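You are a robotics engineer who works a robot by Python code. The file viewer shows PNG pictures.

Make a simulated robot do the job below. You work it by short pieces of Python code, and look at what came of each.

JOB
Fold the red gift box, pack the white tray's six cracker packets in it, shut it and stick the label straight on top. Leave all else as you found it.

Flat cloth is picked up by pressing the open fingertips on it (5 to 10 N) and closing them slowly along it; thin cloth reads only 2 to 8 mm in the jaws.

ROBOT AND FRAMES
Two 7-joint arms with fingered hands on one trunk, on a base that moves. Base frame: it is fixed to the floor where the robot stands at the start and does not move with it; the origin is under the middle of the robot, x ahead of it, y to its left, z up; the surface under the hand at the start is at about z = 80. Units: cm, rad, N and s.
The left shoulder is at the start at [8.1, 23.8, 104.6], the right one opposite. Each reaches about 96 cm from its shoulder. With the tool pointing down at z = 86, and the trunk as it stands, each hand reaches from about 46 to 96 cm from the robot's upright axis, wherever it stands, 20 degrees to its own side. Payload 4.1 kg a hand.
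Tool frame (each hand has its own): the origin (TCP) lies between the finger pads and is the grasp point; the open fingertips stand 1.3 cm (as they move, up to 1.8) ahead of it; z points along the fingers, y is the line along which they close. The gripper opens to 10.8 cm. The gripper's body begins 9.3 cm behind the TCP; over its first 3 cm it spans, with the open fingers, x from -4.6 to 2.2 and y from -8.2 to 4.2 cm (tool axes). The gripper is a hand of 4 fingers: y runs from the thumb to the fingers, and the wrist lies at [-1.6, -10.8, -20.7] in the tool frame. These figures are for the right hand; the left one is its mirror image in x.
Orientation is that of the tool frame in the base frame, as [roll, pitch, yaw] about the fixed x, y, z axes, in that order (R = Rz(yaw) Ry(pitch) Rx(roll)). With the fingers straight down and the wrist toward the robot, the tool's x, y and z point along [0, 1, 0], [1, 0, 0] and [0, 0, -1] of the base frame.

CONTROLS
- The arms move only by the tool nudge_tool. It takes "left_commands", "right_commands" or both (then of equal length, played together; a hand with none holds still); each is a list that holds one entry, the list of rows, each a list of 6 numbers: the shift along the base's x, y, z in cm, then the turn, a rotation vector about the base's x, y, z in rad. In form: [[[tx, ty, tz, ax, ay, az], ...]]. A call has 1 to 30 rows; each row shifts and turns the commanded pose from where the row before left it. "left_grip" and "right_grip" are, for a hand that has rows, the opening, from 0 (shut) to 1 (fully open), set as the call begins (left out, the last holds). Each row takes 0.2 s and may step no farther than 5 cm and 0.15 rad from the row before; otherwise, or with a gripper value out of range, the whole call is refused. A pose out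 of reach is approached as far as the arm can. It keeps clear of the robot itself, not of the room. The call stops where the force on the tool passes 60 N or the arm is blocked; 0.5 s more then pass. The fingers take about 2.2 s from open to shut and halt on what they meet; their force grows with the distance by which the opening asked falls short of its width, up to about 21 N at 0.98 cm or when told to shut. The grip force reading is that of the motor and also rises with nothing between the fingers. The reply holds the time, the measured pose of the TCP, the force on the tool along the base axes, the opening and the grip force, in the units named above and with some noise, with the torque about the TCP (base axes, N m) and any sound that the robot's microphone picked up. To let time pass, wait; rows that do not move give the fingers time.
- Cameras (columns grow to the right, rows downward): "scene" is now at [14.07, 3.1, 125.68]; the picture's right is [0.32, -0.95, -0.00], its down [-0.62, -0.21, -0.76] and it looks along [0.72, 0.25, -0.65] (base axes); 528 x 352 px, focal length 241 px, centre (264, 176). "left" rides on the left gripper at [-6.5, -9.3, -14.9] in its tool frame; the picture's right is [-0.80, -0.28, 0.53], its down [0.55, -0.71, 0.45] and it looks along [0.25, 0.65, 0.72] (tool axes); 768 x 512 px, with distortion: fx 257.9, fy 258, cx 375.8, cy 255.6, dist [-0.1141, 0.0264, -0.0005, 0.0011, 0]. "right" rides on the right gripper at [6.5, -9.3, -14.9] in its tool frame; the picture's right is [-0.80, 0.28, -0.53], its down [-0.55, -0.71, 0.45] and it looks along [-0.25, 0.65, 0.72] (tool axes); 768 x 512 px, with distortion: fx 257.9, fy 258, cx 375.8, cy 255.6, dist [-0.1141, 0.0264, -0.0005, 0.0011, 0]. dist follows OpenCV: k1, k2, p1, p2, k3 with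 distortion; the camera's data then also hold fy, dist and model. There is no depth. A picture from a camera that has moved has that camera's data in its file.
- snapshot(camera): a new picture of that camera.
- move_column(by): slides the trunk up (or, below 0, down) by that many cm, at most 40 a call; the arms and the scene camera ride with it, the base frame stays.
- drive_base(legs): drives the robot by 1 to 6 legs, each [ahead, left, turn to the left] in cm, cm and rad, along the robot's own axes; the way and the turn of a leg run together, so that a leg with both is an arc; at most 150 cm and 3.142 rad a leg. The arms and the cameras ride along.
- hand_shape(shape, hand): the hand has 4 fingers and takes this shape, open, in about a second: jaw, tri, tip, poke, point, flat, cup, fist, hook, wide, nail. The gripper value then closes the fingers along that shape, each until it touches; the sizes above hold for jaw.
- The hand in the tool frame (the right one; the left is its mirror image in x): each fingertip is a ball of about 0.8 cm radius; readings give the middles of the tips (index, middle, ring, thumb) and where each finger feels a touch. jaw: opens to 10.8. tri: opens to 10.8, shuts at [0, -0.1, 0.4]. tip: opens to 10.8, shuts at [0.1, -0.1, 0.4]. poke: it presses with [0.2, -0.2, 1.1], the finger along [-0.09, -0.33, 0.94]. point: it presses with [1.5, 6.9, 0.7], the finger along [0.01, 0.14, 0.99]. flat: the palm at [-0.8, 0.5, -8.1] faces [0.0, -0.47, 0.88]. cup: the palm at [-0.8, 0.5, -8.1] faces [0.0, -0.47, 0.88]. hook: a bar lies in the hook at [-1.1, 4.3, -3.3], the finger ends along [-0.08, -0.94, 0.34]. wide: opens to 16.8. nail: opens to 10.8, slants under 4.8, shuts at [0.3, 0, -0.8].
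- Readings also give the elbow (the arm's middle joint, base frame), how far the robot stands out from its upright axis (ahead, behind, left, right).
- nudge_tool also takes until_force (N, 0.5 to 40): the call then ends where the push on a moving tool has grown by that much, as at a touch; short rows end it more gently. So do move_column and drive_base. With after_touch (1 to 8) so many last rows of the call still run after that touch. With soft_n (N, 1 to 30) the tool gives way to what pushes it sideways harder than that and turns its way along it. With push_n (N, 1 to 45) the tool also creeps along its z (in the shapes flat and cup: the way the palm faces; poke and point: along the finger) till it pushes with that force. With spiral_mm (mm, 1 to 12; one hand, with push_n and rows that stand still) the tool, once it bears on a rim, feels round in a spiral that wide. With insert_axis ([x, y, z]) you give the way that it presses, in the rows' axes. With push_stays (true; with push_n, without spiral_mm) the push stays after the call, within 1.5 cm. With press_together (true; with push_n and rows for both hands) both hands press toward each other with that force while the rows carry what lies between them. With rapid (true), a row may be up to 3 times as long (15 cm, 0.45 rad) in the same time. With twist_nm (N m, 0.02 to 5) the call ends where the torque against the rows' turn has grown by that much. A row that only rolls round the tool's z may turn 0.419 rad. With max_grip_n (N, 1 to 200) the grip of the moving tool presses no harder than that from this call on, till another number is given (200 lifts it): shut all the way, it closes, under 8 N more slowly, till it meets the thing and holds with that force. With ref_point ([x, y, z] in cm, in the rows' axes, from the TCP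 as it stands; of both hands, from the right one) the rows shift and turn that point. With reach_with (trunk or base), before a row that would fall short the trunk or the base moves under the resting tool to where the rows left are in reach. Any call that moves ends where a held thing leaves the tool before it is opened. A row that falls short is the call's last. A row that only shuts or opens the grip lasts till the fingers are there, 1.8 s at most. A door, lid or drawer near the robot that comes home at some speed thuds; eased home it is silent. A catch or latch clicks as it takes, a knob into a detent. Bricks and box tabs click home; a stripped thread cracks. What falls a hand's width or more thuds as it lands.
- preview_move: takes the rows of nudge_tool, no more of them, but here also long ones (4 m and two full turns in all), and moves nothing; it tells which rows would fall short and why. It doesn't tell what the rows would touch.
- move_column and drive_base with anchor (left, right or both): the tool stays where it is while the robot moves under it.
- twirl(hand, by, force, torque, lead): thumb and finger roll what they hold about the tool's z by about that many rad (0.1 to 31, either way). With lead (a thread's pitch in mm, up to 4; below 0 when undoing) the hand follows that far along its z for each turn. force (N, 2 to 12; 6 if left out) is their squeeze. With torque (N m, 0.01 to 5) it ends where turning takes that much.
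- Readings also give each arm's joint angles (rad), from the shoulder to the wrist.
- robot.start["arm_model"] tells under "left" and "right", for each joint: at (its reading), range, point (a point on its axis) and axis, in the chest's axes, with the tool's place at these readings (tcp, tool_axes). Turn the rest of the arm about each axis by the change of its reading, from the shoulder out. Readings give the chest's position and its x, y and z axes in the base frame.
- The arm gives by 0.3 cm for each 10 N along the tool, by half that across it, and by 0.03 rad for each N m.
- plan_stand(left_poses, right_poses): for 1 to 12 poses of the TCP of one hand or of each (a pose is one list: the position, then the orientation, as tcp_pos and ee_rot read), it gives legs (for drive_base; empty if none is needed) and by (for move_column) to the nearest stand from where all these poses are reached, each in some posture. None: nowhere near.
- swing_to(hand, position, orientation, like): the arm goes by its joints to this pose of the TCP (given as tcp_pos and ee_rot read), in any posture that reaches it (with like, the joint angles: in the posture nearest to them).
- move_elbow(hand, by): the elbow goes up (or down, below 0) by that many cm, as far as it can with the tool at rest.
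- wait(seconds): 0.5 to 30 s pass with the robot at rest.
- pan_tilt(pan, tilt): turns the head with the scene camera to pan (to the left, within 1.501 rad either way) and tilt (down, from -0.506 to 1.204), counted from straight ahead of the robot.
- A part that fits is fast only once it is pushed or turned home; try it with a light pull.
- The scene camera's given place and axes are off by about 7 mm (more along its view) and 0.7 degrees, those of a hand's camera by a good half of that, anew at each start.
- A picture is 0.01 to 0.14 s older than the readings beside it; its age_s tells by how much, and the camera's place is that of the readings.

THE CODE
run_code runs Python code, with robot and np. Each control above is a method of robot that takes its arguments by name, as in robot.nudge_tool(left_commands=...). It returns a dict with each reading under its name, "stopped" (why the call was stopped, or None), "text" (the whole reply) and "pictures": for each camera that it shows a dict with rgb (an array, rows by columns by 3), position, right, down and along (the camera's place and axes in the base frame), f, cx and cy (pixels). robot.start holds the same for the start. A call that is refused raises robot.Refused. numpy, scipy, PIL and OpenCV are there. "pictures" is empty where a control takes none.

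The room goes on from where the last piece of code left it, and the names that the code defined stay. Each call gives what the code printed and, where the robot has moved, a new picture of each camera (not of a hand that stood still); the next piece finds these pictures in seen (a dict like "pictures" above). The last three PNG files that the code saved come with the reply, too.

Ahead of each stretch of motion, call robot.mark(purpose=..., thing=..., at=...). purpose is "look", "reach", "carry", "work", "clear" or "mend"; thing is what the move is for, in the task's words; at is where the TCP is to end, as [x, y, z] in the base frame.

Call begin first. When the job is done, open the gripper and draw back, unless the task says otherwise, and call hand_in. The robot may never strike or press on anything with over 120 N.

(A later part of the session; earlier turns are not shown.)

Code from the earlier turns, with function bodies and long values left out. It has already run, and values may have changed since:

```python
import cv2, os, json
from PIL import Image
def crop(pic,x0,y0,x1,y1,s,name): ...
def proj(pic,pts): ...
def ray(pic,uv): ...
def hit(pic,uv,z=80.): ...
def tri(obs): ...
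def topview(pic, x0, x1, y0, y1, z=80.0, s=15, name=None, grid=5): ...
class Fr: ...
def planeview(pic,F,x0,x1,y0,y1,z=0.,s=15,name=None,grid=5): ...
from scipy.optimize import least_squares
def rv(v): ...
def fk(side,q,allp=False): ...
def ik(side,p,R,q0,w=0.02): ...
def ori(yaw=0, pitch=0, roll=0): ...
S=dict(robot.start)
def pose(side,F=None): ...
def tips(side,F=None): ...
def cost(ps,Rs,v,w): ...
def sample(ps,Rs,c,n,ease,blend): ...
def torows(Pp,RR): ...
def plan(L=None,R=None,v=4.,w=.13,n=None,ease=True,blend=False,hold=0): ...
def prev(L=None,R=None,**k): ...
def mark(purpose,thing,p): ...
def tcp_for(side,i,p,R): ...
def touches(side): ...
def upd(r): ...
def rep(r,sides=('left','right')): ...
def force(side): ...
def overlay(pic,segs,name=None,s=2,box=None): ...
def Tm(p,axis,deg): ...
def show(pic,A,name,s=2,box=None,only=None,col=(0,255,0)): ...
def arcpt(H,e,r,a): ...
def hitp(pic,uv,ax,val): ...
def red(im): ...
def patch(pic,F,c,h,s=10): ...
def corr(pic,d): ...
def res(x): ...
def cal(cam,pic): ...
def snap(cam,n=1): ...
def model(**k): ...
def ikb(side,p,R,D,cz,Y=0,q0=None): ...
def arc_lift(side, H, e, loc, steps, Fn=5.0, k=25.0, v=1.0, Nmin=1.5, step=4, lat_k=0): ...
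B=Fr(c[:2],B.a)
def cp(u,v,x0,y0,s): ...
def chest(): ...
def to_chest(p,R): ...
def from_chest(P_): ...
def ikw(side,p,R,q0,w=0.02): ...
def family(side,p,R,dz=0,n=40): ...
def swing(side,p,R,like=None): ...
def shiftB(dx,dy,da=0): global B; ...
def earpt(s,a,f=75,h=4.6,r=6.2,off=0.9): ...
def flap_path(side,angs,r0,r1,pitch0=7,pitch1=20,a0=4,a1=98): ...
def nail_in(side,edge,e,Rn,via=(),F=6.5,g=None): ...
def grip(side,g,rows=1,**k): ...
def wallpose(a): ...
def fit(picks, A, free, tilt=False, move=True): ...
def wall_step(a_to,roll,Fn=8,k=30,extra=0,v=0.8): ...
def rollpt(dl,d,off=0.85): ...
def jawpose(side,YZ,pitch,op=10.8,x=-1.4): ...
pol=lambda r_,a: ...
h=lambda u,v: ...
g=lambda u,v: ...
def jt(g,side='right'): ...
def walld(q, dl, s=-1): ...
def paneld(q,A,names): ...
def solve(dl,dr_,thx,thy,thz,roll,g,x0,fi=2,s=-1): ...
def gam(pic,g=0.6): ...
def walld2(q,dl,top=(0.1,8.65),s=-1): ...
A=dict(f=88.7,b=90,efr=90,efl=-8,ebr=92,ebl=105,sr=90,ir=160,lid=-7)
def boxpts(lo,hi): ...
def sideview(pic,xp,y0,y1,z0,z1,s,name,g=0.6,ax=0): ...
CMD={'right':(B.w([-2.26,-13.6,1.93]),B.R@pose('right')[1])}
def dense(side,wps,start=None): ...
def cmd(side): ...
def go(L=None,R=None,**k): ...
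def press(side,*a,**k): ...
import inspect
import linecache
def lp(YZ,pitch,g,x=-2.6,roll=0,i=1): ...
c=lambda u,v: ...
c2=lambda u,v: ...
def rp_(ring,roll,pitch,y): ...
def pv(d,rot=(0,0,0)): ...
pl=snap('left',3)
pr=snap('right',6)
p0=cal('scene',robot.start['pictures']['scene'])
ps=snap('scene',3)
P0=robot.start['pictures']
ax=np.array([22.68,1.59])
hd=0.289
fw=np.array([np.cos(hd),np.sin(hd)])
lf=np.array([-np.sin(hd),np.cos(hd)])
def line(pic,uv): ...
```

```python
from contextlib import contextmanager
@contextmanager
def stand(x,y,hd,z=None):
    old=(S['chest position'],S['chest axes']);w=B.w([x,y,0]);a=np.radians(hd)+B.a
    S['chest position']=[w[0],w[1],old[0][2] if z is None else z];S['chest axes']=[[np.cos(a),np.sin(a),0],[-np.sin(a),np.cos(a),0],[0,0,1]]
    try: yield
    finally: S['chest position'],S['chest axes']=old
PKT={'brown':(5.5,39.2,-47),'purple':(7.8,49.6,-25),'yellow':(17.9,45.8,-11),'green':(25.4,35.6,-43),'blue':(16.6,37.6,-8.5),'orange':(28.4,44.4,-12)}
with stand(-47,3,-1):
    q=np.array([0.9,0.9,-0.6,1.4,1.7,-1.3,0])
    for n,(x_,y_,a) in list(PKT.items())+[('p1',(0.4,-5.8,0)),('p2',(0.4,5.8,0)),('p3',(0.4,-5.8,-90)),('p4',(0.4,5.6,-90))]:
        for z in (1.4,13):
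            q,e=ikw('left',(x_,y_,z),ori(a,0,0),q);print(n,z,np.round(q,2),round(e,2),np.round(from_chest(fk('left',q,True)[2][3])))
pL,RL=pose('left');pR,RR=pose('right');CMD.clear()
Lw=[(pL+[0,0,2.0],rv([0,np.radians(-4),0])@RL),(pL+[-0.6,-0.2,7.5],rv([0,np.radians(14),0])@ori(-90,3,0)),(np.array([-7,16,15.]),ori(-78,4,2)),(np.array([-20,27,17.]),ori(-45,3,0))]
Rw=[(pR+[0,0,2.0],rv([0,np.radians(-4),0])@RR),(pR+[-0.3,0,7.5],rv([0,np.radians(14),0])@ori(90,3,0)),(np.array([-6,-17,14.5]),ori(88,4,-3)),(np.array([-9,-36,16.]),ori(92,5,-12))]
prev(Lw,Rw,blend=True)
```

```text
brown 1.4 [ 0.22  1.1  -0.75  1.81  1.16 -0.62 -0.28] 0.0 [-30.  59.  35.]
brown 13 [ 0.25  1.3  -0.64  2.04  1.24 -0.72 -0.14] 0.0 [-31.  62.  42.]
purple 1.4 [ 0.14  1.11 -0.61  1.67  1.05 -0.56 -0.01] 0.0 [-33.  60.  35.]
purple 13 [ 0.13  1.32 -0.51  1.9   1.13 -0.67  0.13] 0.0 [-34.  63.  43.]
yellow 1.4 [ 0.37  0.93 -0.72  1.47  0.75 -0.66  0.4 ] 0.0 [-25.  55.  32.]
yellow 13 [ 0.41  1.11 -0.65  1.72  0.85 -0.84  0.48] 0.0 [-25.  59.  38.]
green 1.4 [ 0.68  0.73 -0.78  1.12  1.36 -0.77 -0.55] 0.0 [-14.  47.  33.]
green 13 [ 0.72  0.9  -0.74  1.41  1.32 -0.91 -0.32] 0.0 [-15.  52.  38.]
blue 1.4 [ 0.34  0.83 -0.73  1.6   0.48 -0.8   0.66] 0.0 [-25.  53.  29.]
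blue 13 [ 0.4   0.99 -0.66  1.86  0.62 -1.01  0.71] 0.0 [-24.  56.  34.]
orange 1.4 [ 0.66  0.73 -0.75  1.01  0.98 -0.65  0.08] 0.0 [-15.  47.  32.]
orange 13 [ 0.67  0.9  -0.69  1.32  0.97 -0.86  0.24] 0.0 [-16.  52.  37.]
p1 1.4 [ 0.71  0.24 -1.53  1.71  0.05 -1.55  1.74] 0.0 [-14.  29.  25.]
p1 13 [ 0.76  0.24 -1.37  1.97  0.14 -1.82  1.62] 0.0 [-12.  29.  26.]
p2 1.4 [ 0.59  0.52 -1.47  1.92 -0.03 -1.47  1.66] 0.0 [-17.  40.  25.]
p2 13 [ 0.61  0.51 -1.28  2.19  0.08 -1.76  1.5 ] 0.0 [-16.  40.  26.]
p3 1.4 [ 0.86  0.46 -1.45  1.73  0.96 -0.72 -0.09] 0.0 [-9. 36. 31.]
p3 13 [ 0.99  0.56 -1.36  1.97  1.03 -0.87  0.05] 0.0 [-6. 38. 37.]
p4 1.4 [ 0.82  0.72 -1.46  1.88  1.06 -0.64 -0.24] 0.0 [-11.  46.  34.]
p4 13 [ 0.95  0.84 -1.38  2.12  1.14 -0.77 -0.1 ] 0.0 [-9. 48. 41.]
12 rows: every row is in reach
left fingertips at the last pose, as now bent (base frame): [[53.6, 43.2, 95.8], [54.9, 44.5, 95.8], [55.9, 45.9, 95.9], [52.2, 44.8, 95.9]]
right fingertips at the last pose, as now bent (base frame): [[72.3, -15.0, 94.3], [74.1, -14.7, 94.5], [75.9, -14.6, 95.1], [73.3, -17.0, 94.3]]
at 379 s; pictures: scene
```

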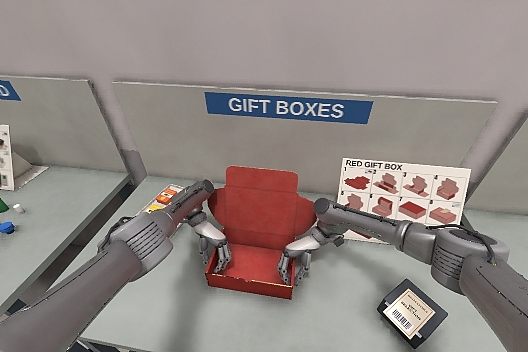

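```python
r=go(Lw[:2],Rw[:2],lg=0.85,rg=0.75,n=9,blend=True,max_grip_n=200,m=('clear','red gift box','left'))
CMD.clear()
ps=snap('scene',3);pl=snap('left',2);pr=snap('right',2)
A.update(sl=90,il=180,f=88,b=87,lid=0)
show(ps,A,'c.png',5,(140,140,340,320))
```

```text
t 382.2 stopped: None
left p [-5.73 14.03  8.97] F [-0.1  0.1  0.1] T [-0.01  0.   -0.01] open 9.32 ff 0.0 q [ 0.6   0.59 -0.53  1.51  1.58 -1.61 -0.9 ]
   tips [[-6.31, 8.53, 9.23], [-4.72, 8.77, 8.74], [-2.85, 8.65, 8.54], [-5.57, 19.41, 8.09]] touch None
right p [ -4.98 -13.57   8.71] F [-1.1  0.7  0.2] T [ 0.    0.02 -0.01] open 8.47 ff 0.0 q [ 0.97  0.89 -1.36  1.8   1.82 -0.73 -0.51]
   tips [[-5.84, -8.79, 8.74], [-4.0, -8.6, 8.28], [-2.14, -8.7, 8.06], [-4.73, -18.3, 8.02]] touch None
at 382 s; pictures: scene, right, left, c.png
```

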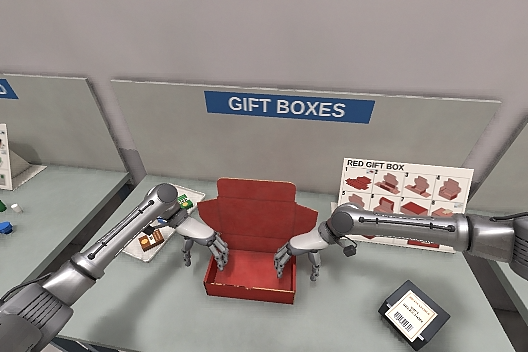

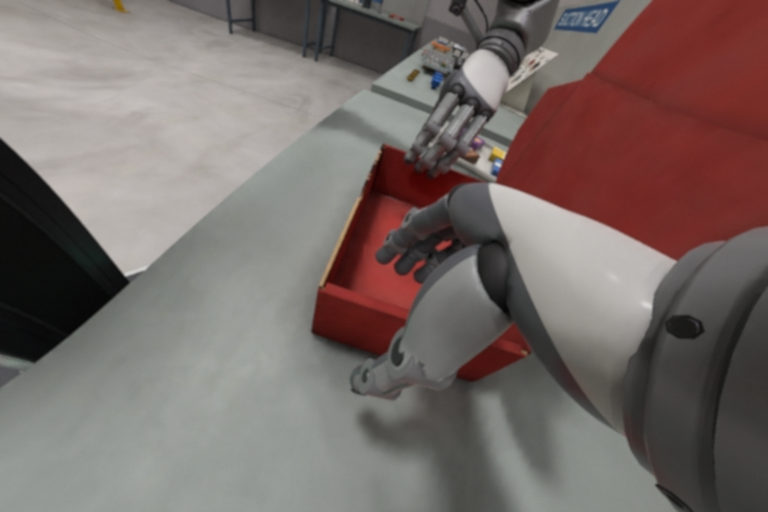

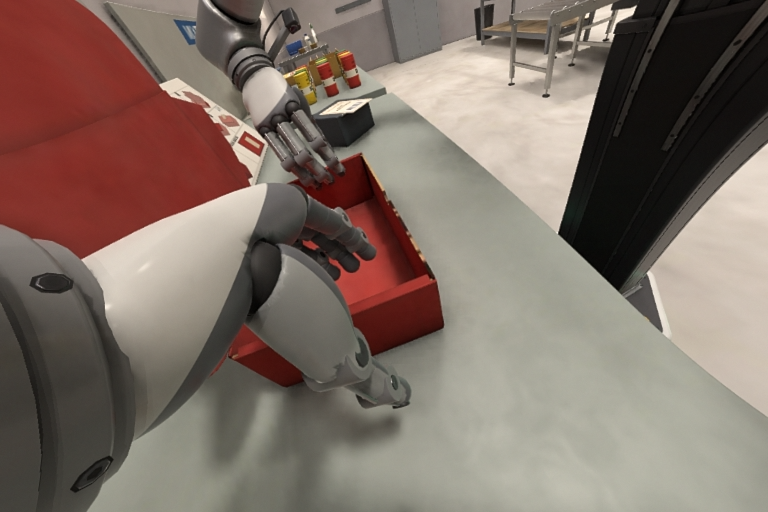

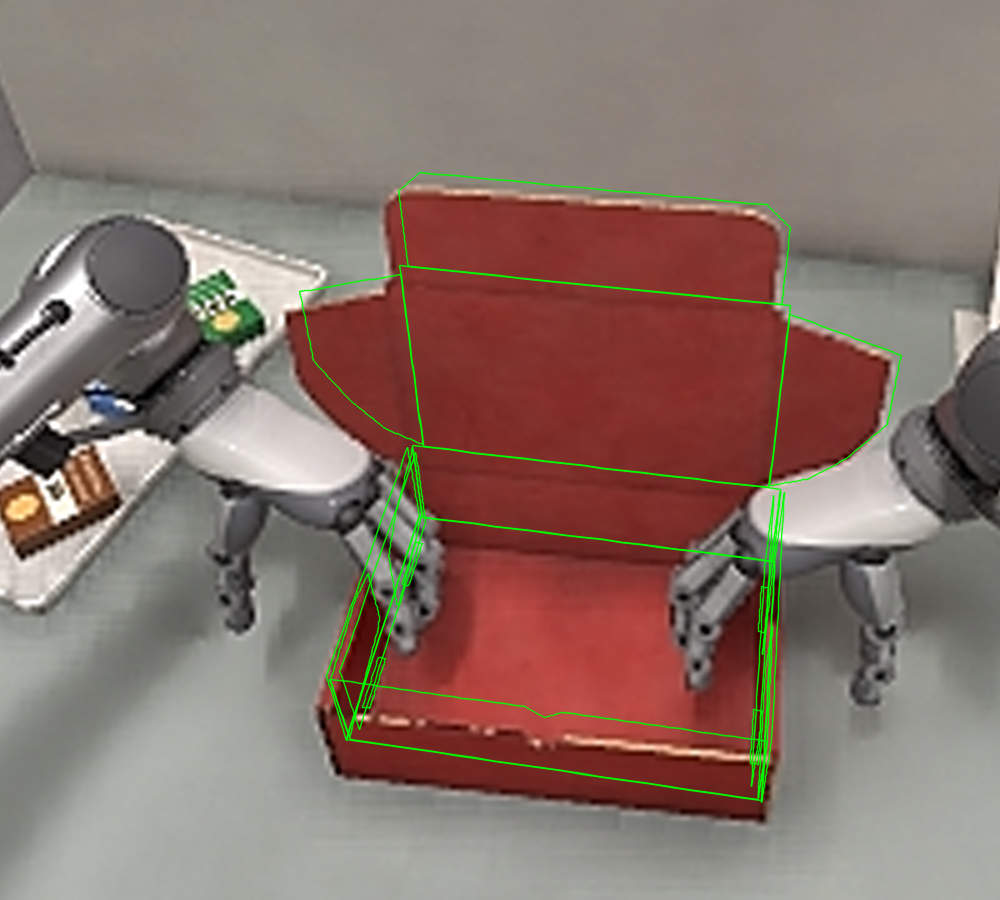

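```python
pL,RL=pose('left');pR,RR=pose('right')
Lw=[(pL+[-0.3,0.3,3.5],rv([0,np.radians(6),0])@ori(-88,3,0)),(np.array([-10,19,15.5]),ori(-72,4,2)),(np.array([-20,27,17.]),ori(-42,3,0))]
Rw=[(pR+[-0.3,-0.3,3.5],rv([0,np.radians(6),0])@ori(90,3,0)),(np.array([-7,-22,15.5]),ori(90,4,-5)),(np.array([-9,-36,16.]),ori(92,5,-12))]
r=go(Lw,Rw,v=3.5,blend=True,m=('reach','cracker packets','left'))
sA=snap('scene',6);lA=snap('left',3);rA=snap('right',3)
tgt=B.w([-47,3,0])[:2];x0,y0,h0=S['robot x, y, heading'];dth=np.radians(-1)+B.a-h0
d=tgt-[x0,y0];c_,s_=np.cos(h0),np.sin(h0);leg=[float(d@[c_,s_]),float(d@[-s_,c_]),float(dth)];print(leg)
Image.fromarray(cv2.resize(sA['rgb'],None,fx=2.5,fy=2.5,interpolation=cv2.INTER_CUBIC)).save('s.png')
```

```text
t 385.3 stopped: None
left p [-20.02  26.8   16.98] F [-0.8  0.1  0. ] T [-0.02  0.02  0.01] open 9.31 ff 0.1 q [-0.17  0.89 -0.02  2.39  1.12 -1.23 -0.27]
   tips [[-16.48, 22.54, 16.85], [-15.5, 23.9, 16.91], [-14.14, 25.14, 17.32], [-23.61, 30.85, 16.38]] touch None
right p [ -9.13 -35.99  16.07] F [ 0.7 -0.5  0.8] T [-0.01  0.01  0.01] open 8.47 ff 0.0 q [ 0.87  1.61 -1.48  2.31  1.72 -0.31 -0.98]
   tips [[-10.17, -31.25, 15.75], [-8.36, -30.97, 16.29], [-6.64, -30.98, 17.03], [-8.29, -40.67, 15.51]] touch None
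[12.309271633659442, 12.889873209972562, -0.16886469098837503]
at 385 s; pictures: scene, right, left, s.png
```

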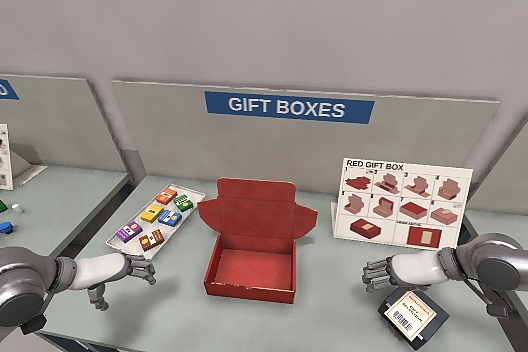

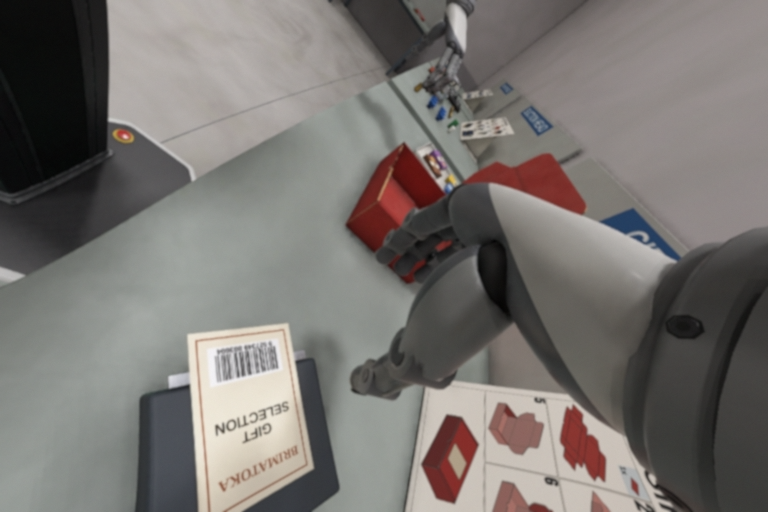

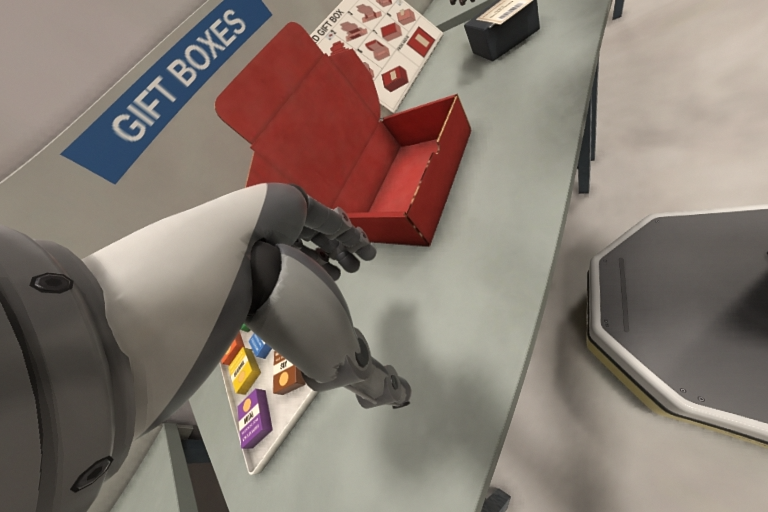

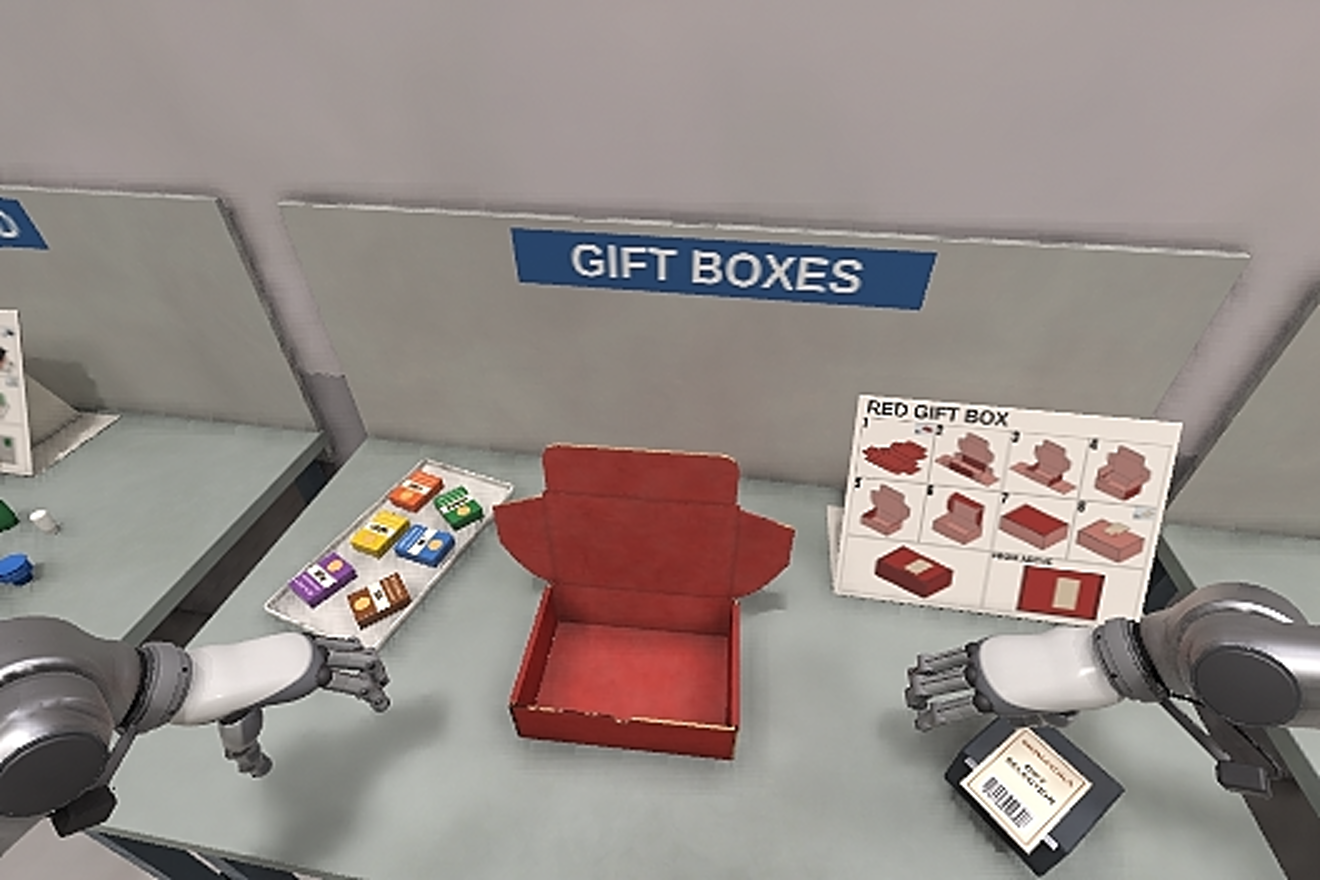

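```python
print(np.round(B.b(S['left_elbow'])),np.round(B.b(S['right_elbow'])))
mark('reach','cracker packets',(-4,35,17))
r=upd(robot.drive_base(legs=[leg]));CMD.clear();rep(r)
print(B.b([*S['robot x, y, heading'][:2],80]),np.degrees(S['robot x, y, heading'][2]-B.a))
sB=snap('scene',8);lB=snap('left',4);rB=snap('right',4)
Image.fromarray(cv2.resize(sB['rgb'],None,fx=2.5,fy=2.5,interpolation=cv2.INTER_CUBIC)).save('s.png')
```

```text
[-61.  43.  29.] [-30. -69.  57.]
t 387.4 stopped: None
left p [-2.58 33.71 17.02] F [ 0.6 -0.7  0.5] T [-0.01  0.04 -0.01] open 9.31 ff 0.0 q [-0.17  0.89 -0.02  2.39  1.12 -1.23 -0.27]
   tips [[0.18, 28.92, 16.9], [1.38, 30.1, 16.96], [2.93, 31.08, 17.37], [-5.44, 38.32, 16.41]] touch None
right p [ -2.53 -30.07  16.12] F [-0.3 -0.5 -0.5] T [-0.01  0.02 -0.03] open 8.47 ff 0.1 q [ 0.87  1.61 -1.48  2.31  1.73 -0.3  -0.99]
   tips [[-2.75, -25.22, 15.82], [-0.92, -25.25, 16.36], [0.78, -25.56, 17.12], [-2.49, -34.82, 15.54]] touch None
[-45.69525836   2.47267653   0.        ] -1.3515273123746896
at 387 s; pictures: scene, right, left, s.png
```

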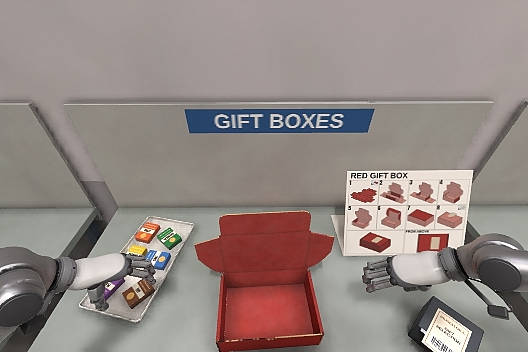

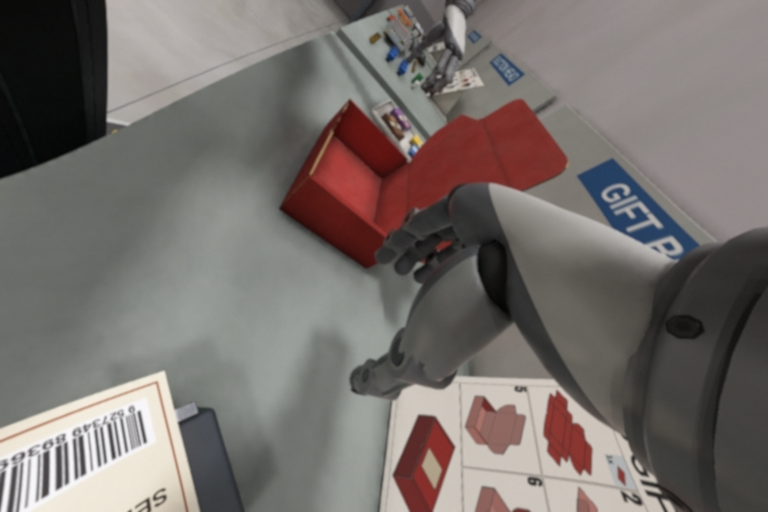

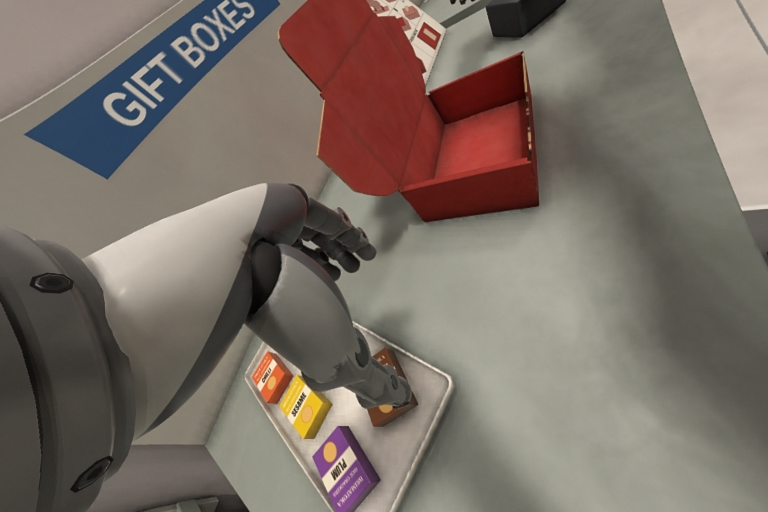

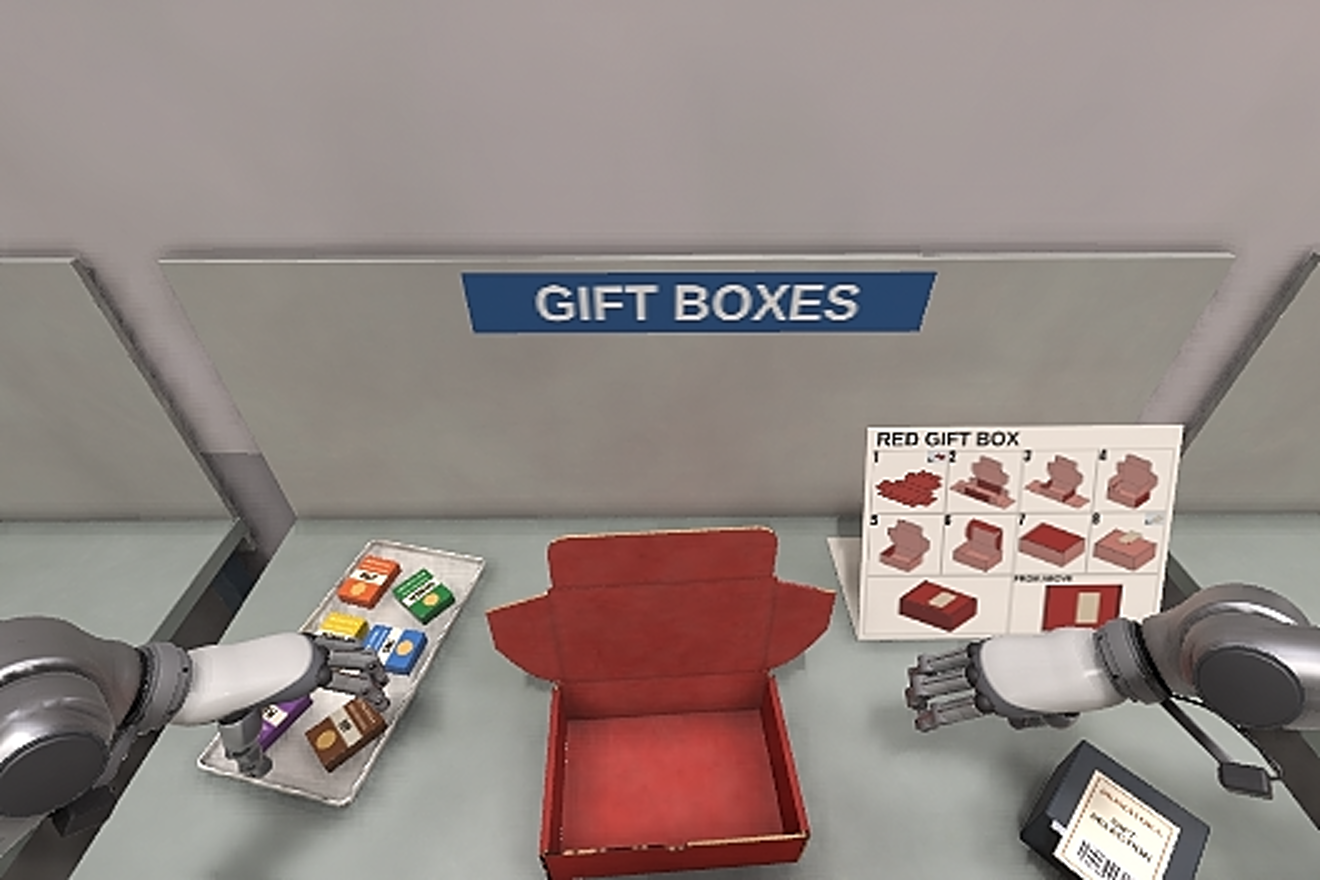

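```python
crop(gam(lB,0.7),270,0,560,240,4.5,'a.png');crop(gam(rB,0.7),260,80,580,280,4,'b.png');crop(gam(sB,0.8),185,200,345,352,7,'c.png')
```

```text
at 387 s; pictures: a.png, b.png, c.png
```

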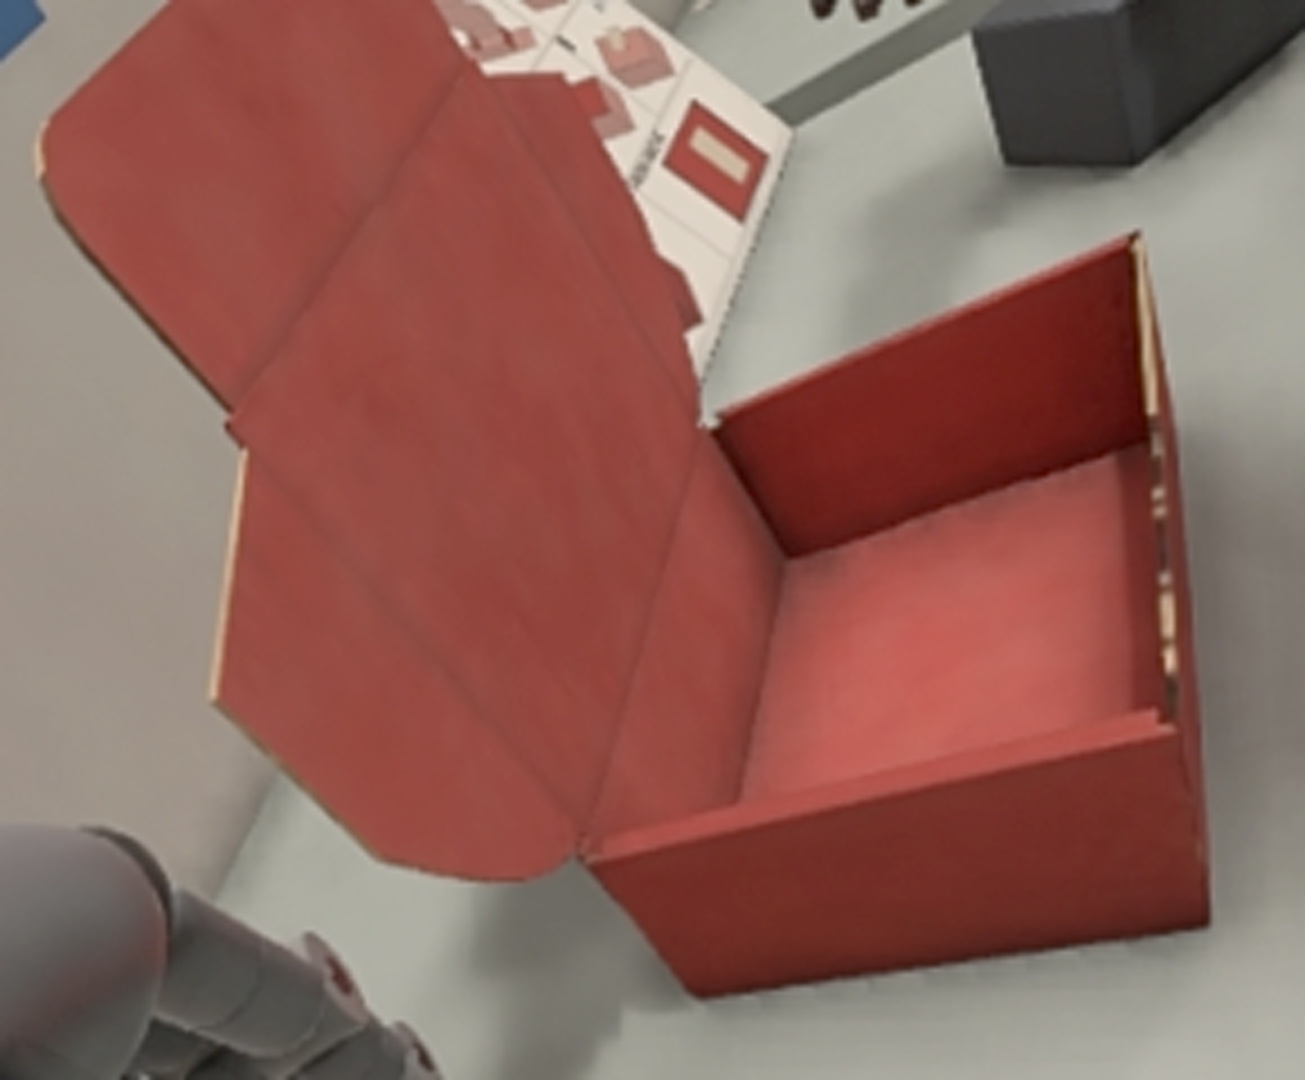

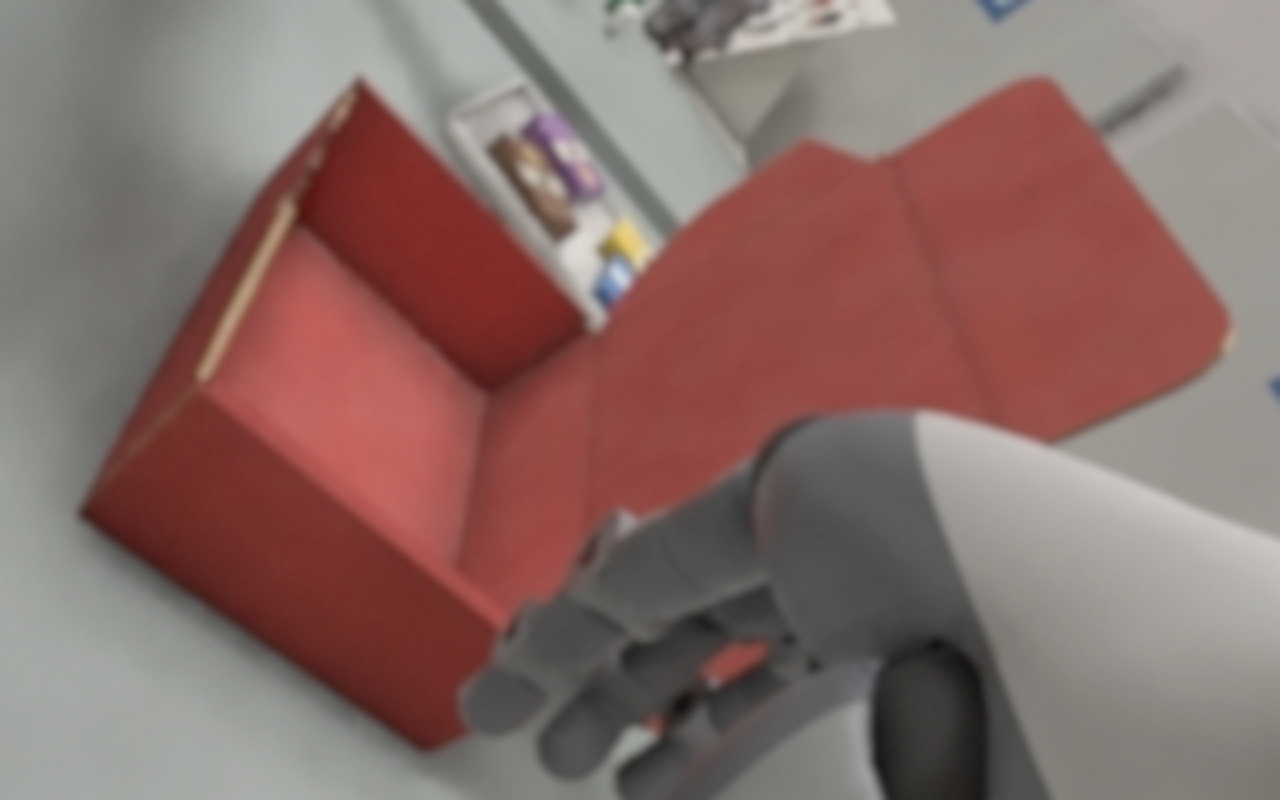

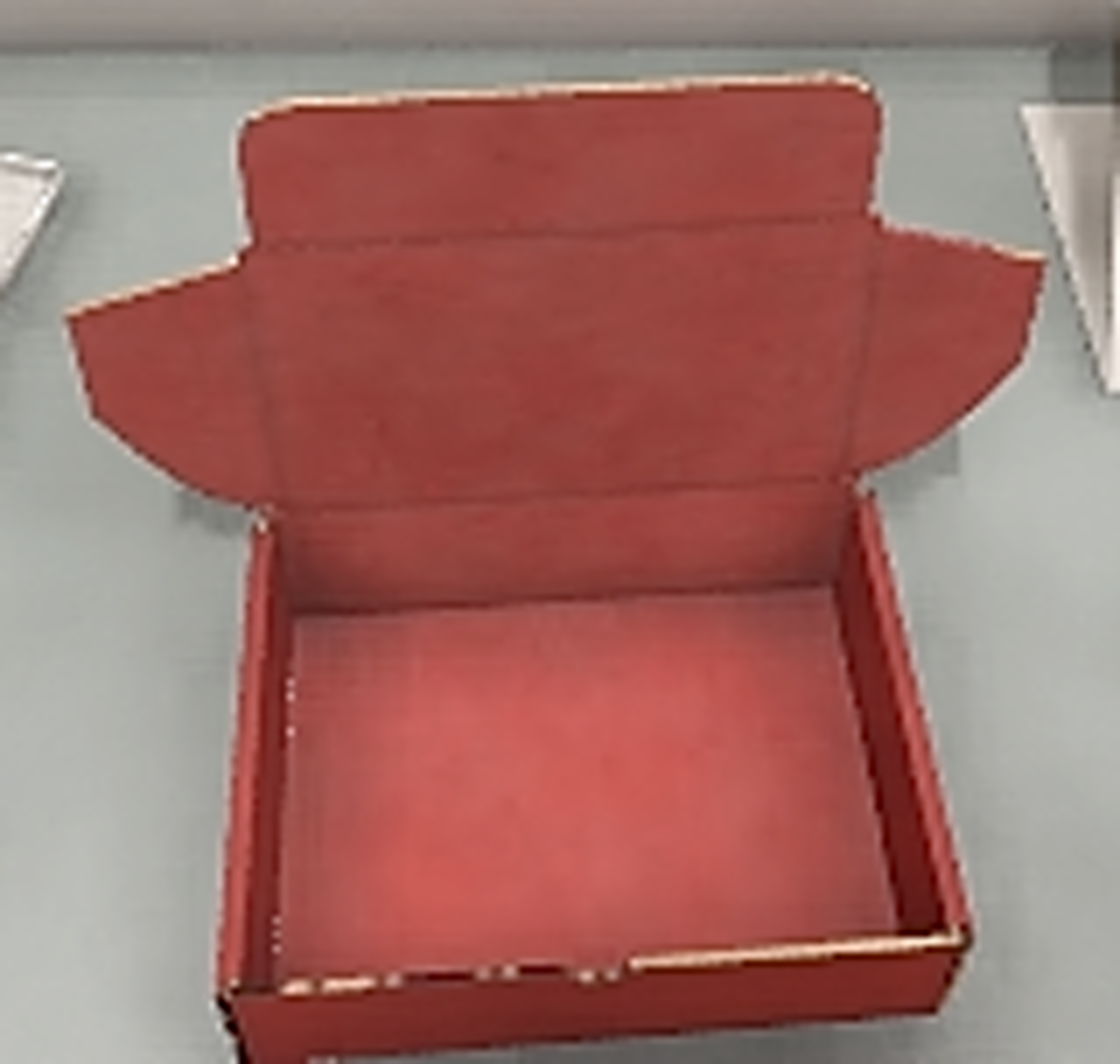

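```python
cl=lambda u,v:cp(u,v,270,0,4.5);cr=lambda u,v:cp(u,v,260,80,4);cs=lambda u,v:cp(u,v,185,200,7)
picks=[(lB,cl(1207,922),'base',3),(lB,cl(698,993),'base',2),(lB,cl(1171,730),'sl',1),(lB,cl(590,860),'sl',2),(lB,cl(1140,236),'front',1),(lB,cl(213,698),'dl',4),(lB,cl(229,428),'lid',2),
(rB,cr(83,512),'base',0),(rB,cr(428,748),'base',1),(rB,cr(203,380),'front',1),(rB,cr(358,78),'front',5),(rB,cr(810,140),'dl',4),
(sB,cs(68,318),'dl',4),(sB,cs(1046,259),'dr',4),(sB,cs(937,1012),'base',0),(sB,cs(963,937),'front',1)]
x=fit(picks,A,['f','b','lid'])
shiftB(x[0],x[1],np.degrees(x[2]));A.update(f=x[6],b=x[7],lid=x[8])
crop(gam(lB,0.8),230,320,470,512,5,'a.png');crop(gam(lA,0.8),205,305,345,485,6,'b.png');crop(gam(sB,0.9),70,210,205,330,9,'c.png')
```

```text
shift [-1.57  0.02] turn 2.24 z 0.00 tilt [ 0. -0.] {'f': np.float64(88.7), 'b': np.float64(84.1), 'lid': np.float64(2.3)}
[[-0.4, 1.1], [0.1, 1.0], [0.1, -0.2], [0.8, -0.3], [0.3, 0.5], [0.7, 0.3], [0.2, 0.6], [-1.0, 1.3], [-0.9, 1.6], [-0.4, -0.1], [0.7, -0.1], [0.1, -0.3], [-0.6, -1.0], [0.3, -0.1], [-0.2, -0.9], [-0.2, -0.2]]
at 387 s; pictures: a.png, b.png, c.png
```

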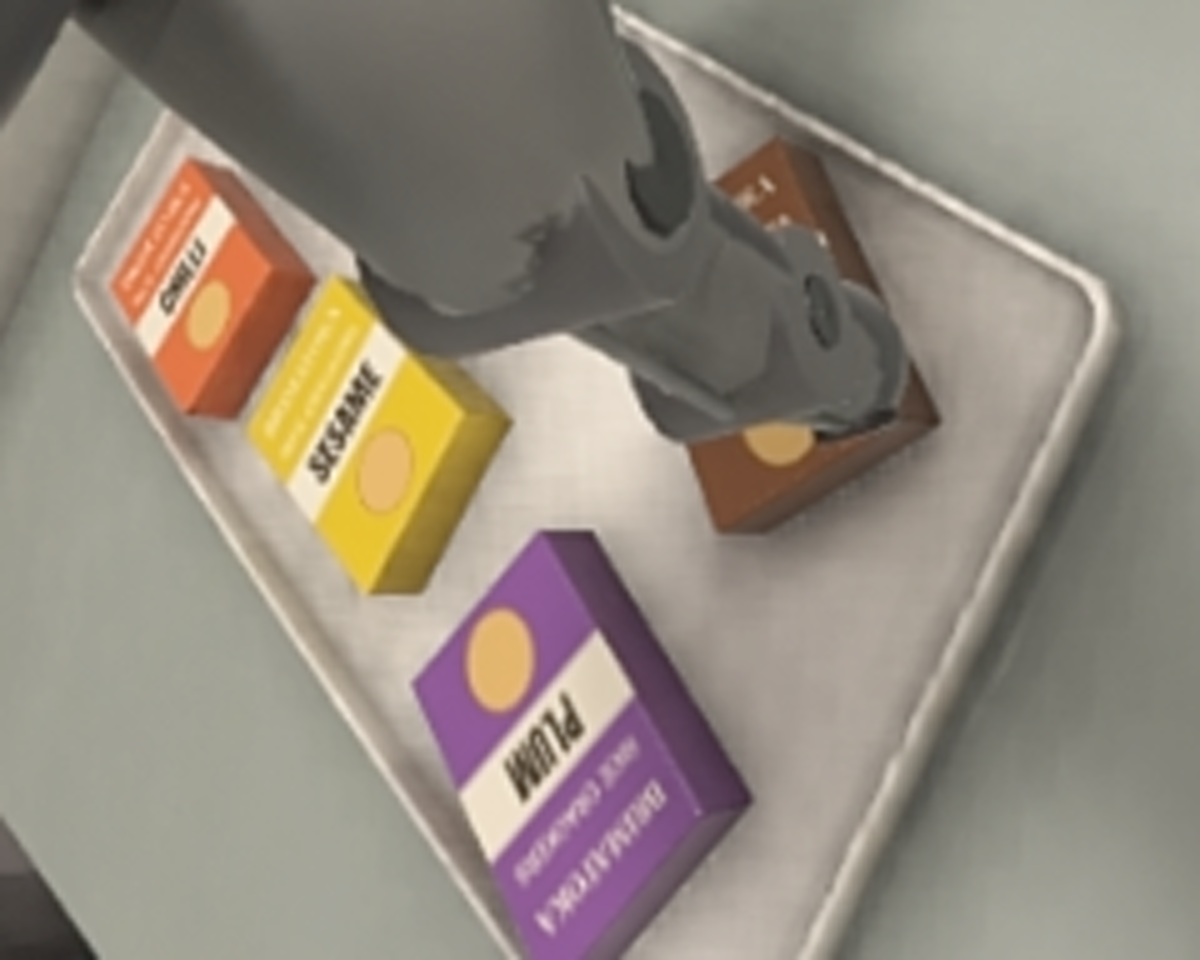

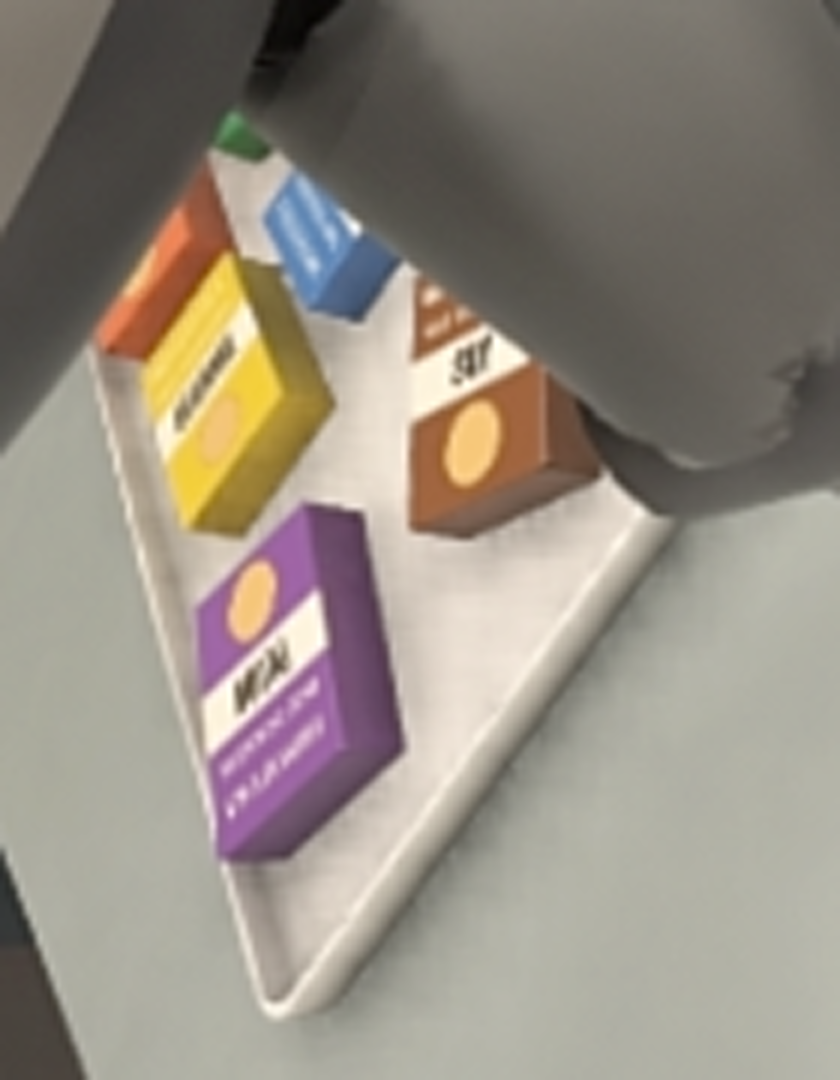

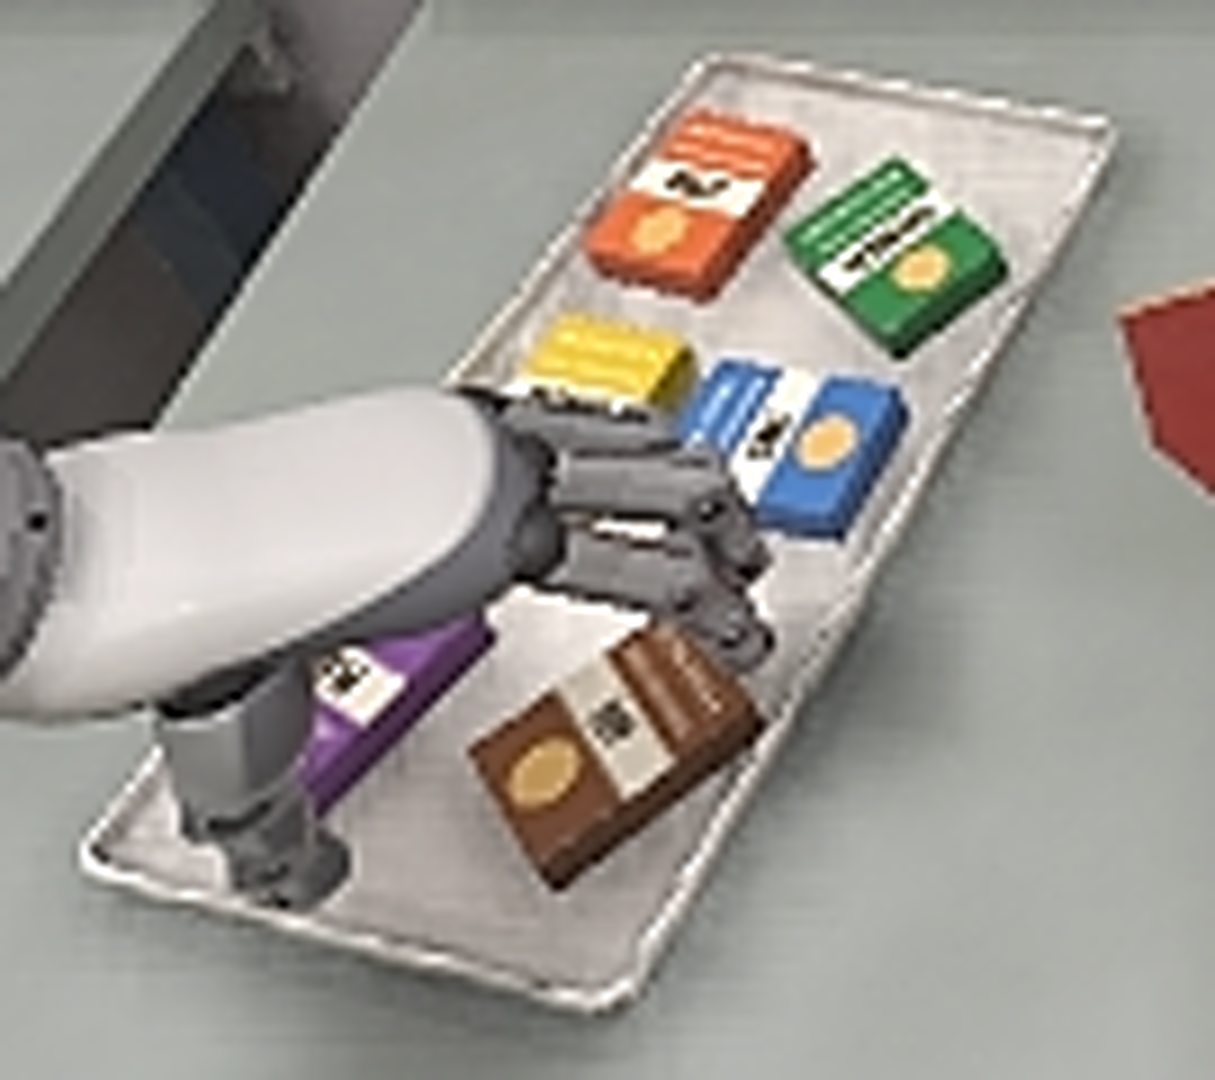

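```python
c1=lambda u,v:cp(u,v,230,320,5);c2=lambda u,v:cp(u,v,205,305,6);c3=lambda u,v:cp(u,v,70,210,9)
PK_=[]
def addp(pic,c,n,top,bot):
    for uv in top: PK_.append((pic,c(*uv),n,1))
    for uv in bot: PK_.append((pic,c(*uv),n,0))
addp(lB,c1,'orange',[(190,158),(275,262),(192,413),(108,290)],[(315,280),(237,418)])
addp(lB,c1,'yellow',[(333,277),(465,405),(368,593),(246,430)],[(512,423),(420,594)])
addp(lB,c1,'purple',[(541,532),(700,813),(412,685)],[(592,531),(752,800)])
addp(lB,c1,'brown',[(778,140),(718,530)],[(940,420),(765,533),(815,158)])
addp(lA,c2,'purple',[(305,505),(343,755),(220,860),(197,605)],[(360,512),(404,748),(283,859)])
addp(lA,c2,'yellow',[(230,252),(278,395),(188,528),(143,378)],[(335,405),(240,535)])
addp(lA,c2,'brown',[(412,528),(548,462)],[(466,537),(600,470)])
addp(lA,c2,'blue',[(265,212),(310,308)],[(358,320)])
addp(sB,c3,'orange',[(692,108),(803,130),(700,272),(583,243)],[(710,303)])
addp(sB,c3,'green',[(893,155),(1003,248),(892,330),(782,235)],[(898,360)])
addp(sB,c3,'blue',[(718,360),(898,380),(838,510)],[(842,540)])
addp(sB,c3,'yellow',[(562,312),(682,330)],[])
addp(sB,c3,'brown',[(467,752),(540,868),(752,695)],[(558,890),(765,720)])
names=['brown','purple','yellow','green','blue','orange']
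x0=np.r_[7.4,5.5,2.2,0.3,np.ravel([(8.6,38.8,-49),(11.3,49.2,-27),(21.2,45,-13),(28.3,34.5,45),(19.6,36.9,79),(31.7,43.2,-14)])]
def corners(x,n,t):
    c=x[4+3*names.index(n):][:3];a=np.radians(c[2]);u=np.array([np.cos(a),np.sin(a)]);w=np.array([-u[1],u[0]])
    return np.array([np.r_[c[:2]+i*x[0]/2*u+j*x[1]/2*w,x[2] if t else x[3]] for i,j in ((1,1),(1,-1),(-1,-1),(-1,1))])
def res(x):
    out=[]
    for pic,uv,n,t in PK_:
        d=proj(pic,B.w(corners(x,n,t)))-uv;out+=list(d[np.argmin((d**2).sum(1))])
    return np.array(out)
s_=least_squares(res,x0,loss='soft_l1');XP=s_.x;print(np.round(XP[:4],2),np.round(XP[4:].reshape(-1,3),2),np.abs(s_.fun).mean(),np.abs(s_.fun).max())
for nm,pic in (('lB',lB),('lA',lA),('sB',sB)): print(nm,np.round(s_.fun.reshape(-1,2)[[p_[0] is pic for p_ in PK_]].mean(0),2))
t=tri([(lB,c1(1108,295)),(sB,c3(622,998))]);print('rim corner',B.b(t[0]),t[1])
t=tri([(lB,c1(78,280)),(sB,c3(712,58))]);print('rim corner',B.b(t[0]),t[1])
t=tri([(lA,c2(272,1012)),(sB,c3(85,860))]);print('rim corner',B.b(t[0]),t[1])
planeview(sB,B,-4,42,24,58,1.4,26,'a.png',grid=2)
```

```text
[7.4  5.37 2.37 0.44] [[  8.19  38.93 -46.91]
 [ 10.87  49.29 -30.05]
 [ 20.78  44.9  -15.9 ]
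 [ 27.81  34.27  47.82]
 [ 19.14  36.63  77.2 ]
 [ 31.04  43.17 -17.07]] 0.31211019424230646 1.84295553779981
lB [-0.08  0.18]
lA [ 0.13 -0.34]
sB [-0.09  0.12]
rim corner [ 0.04034488 36.26613203  1.02844366] [array([-0.1, -0. ]), array([0. , 0.1])]
rim corner [39.11708874 45.11875334  1.54508718] [array([ 0.2, -0.1]), array([-0.1, -0.1])]
rim corner [ 5.05007292 54.83720196  1.8231408 ] [array([ 0.7, -0.9]), array([-0.6,  0. ])]
at 387 s; pictures: a.png
```

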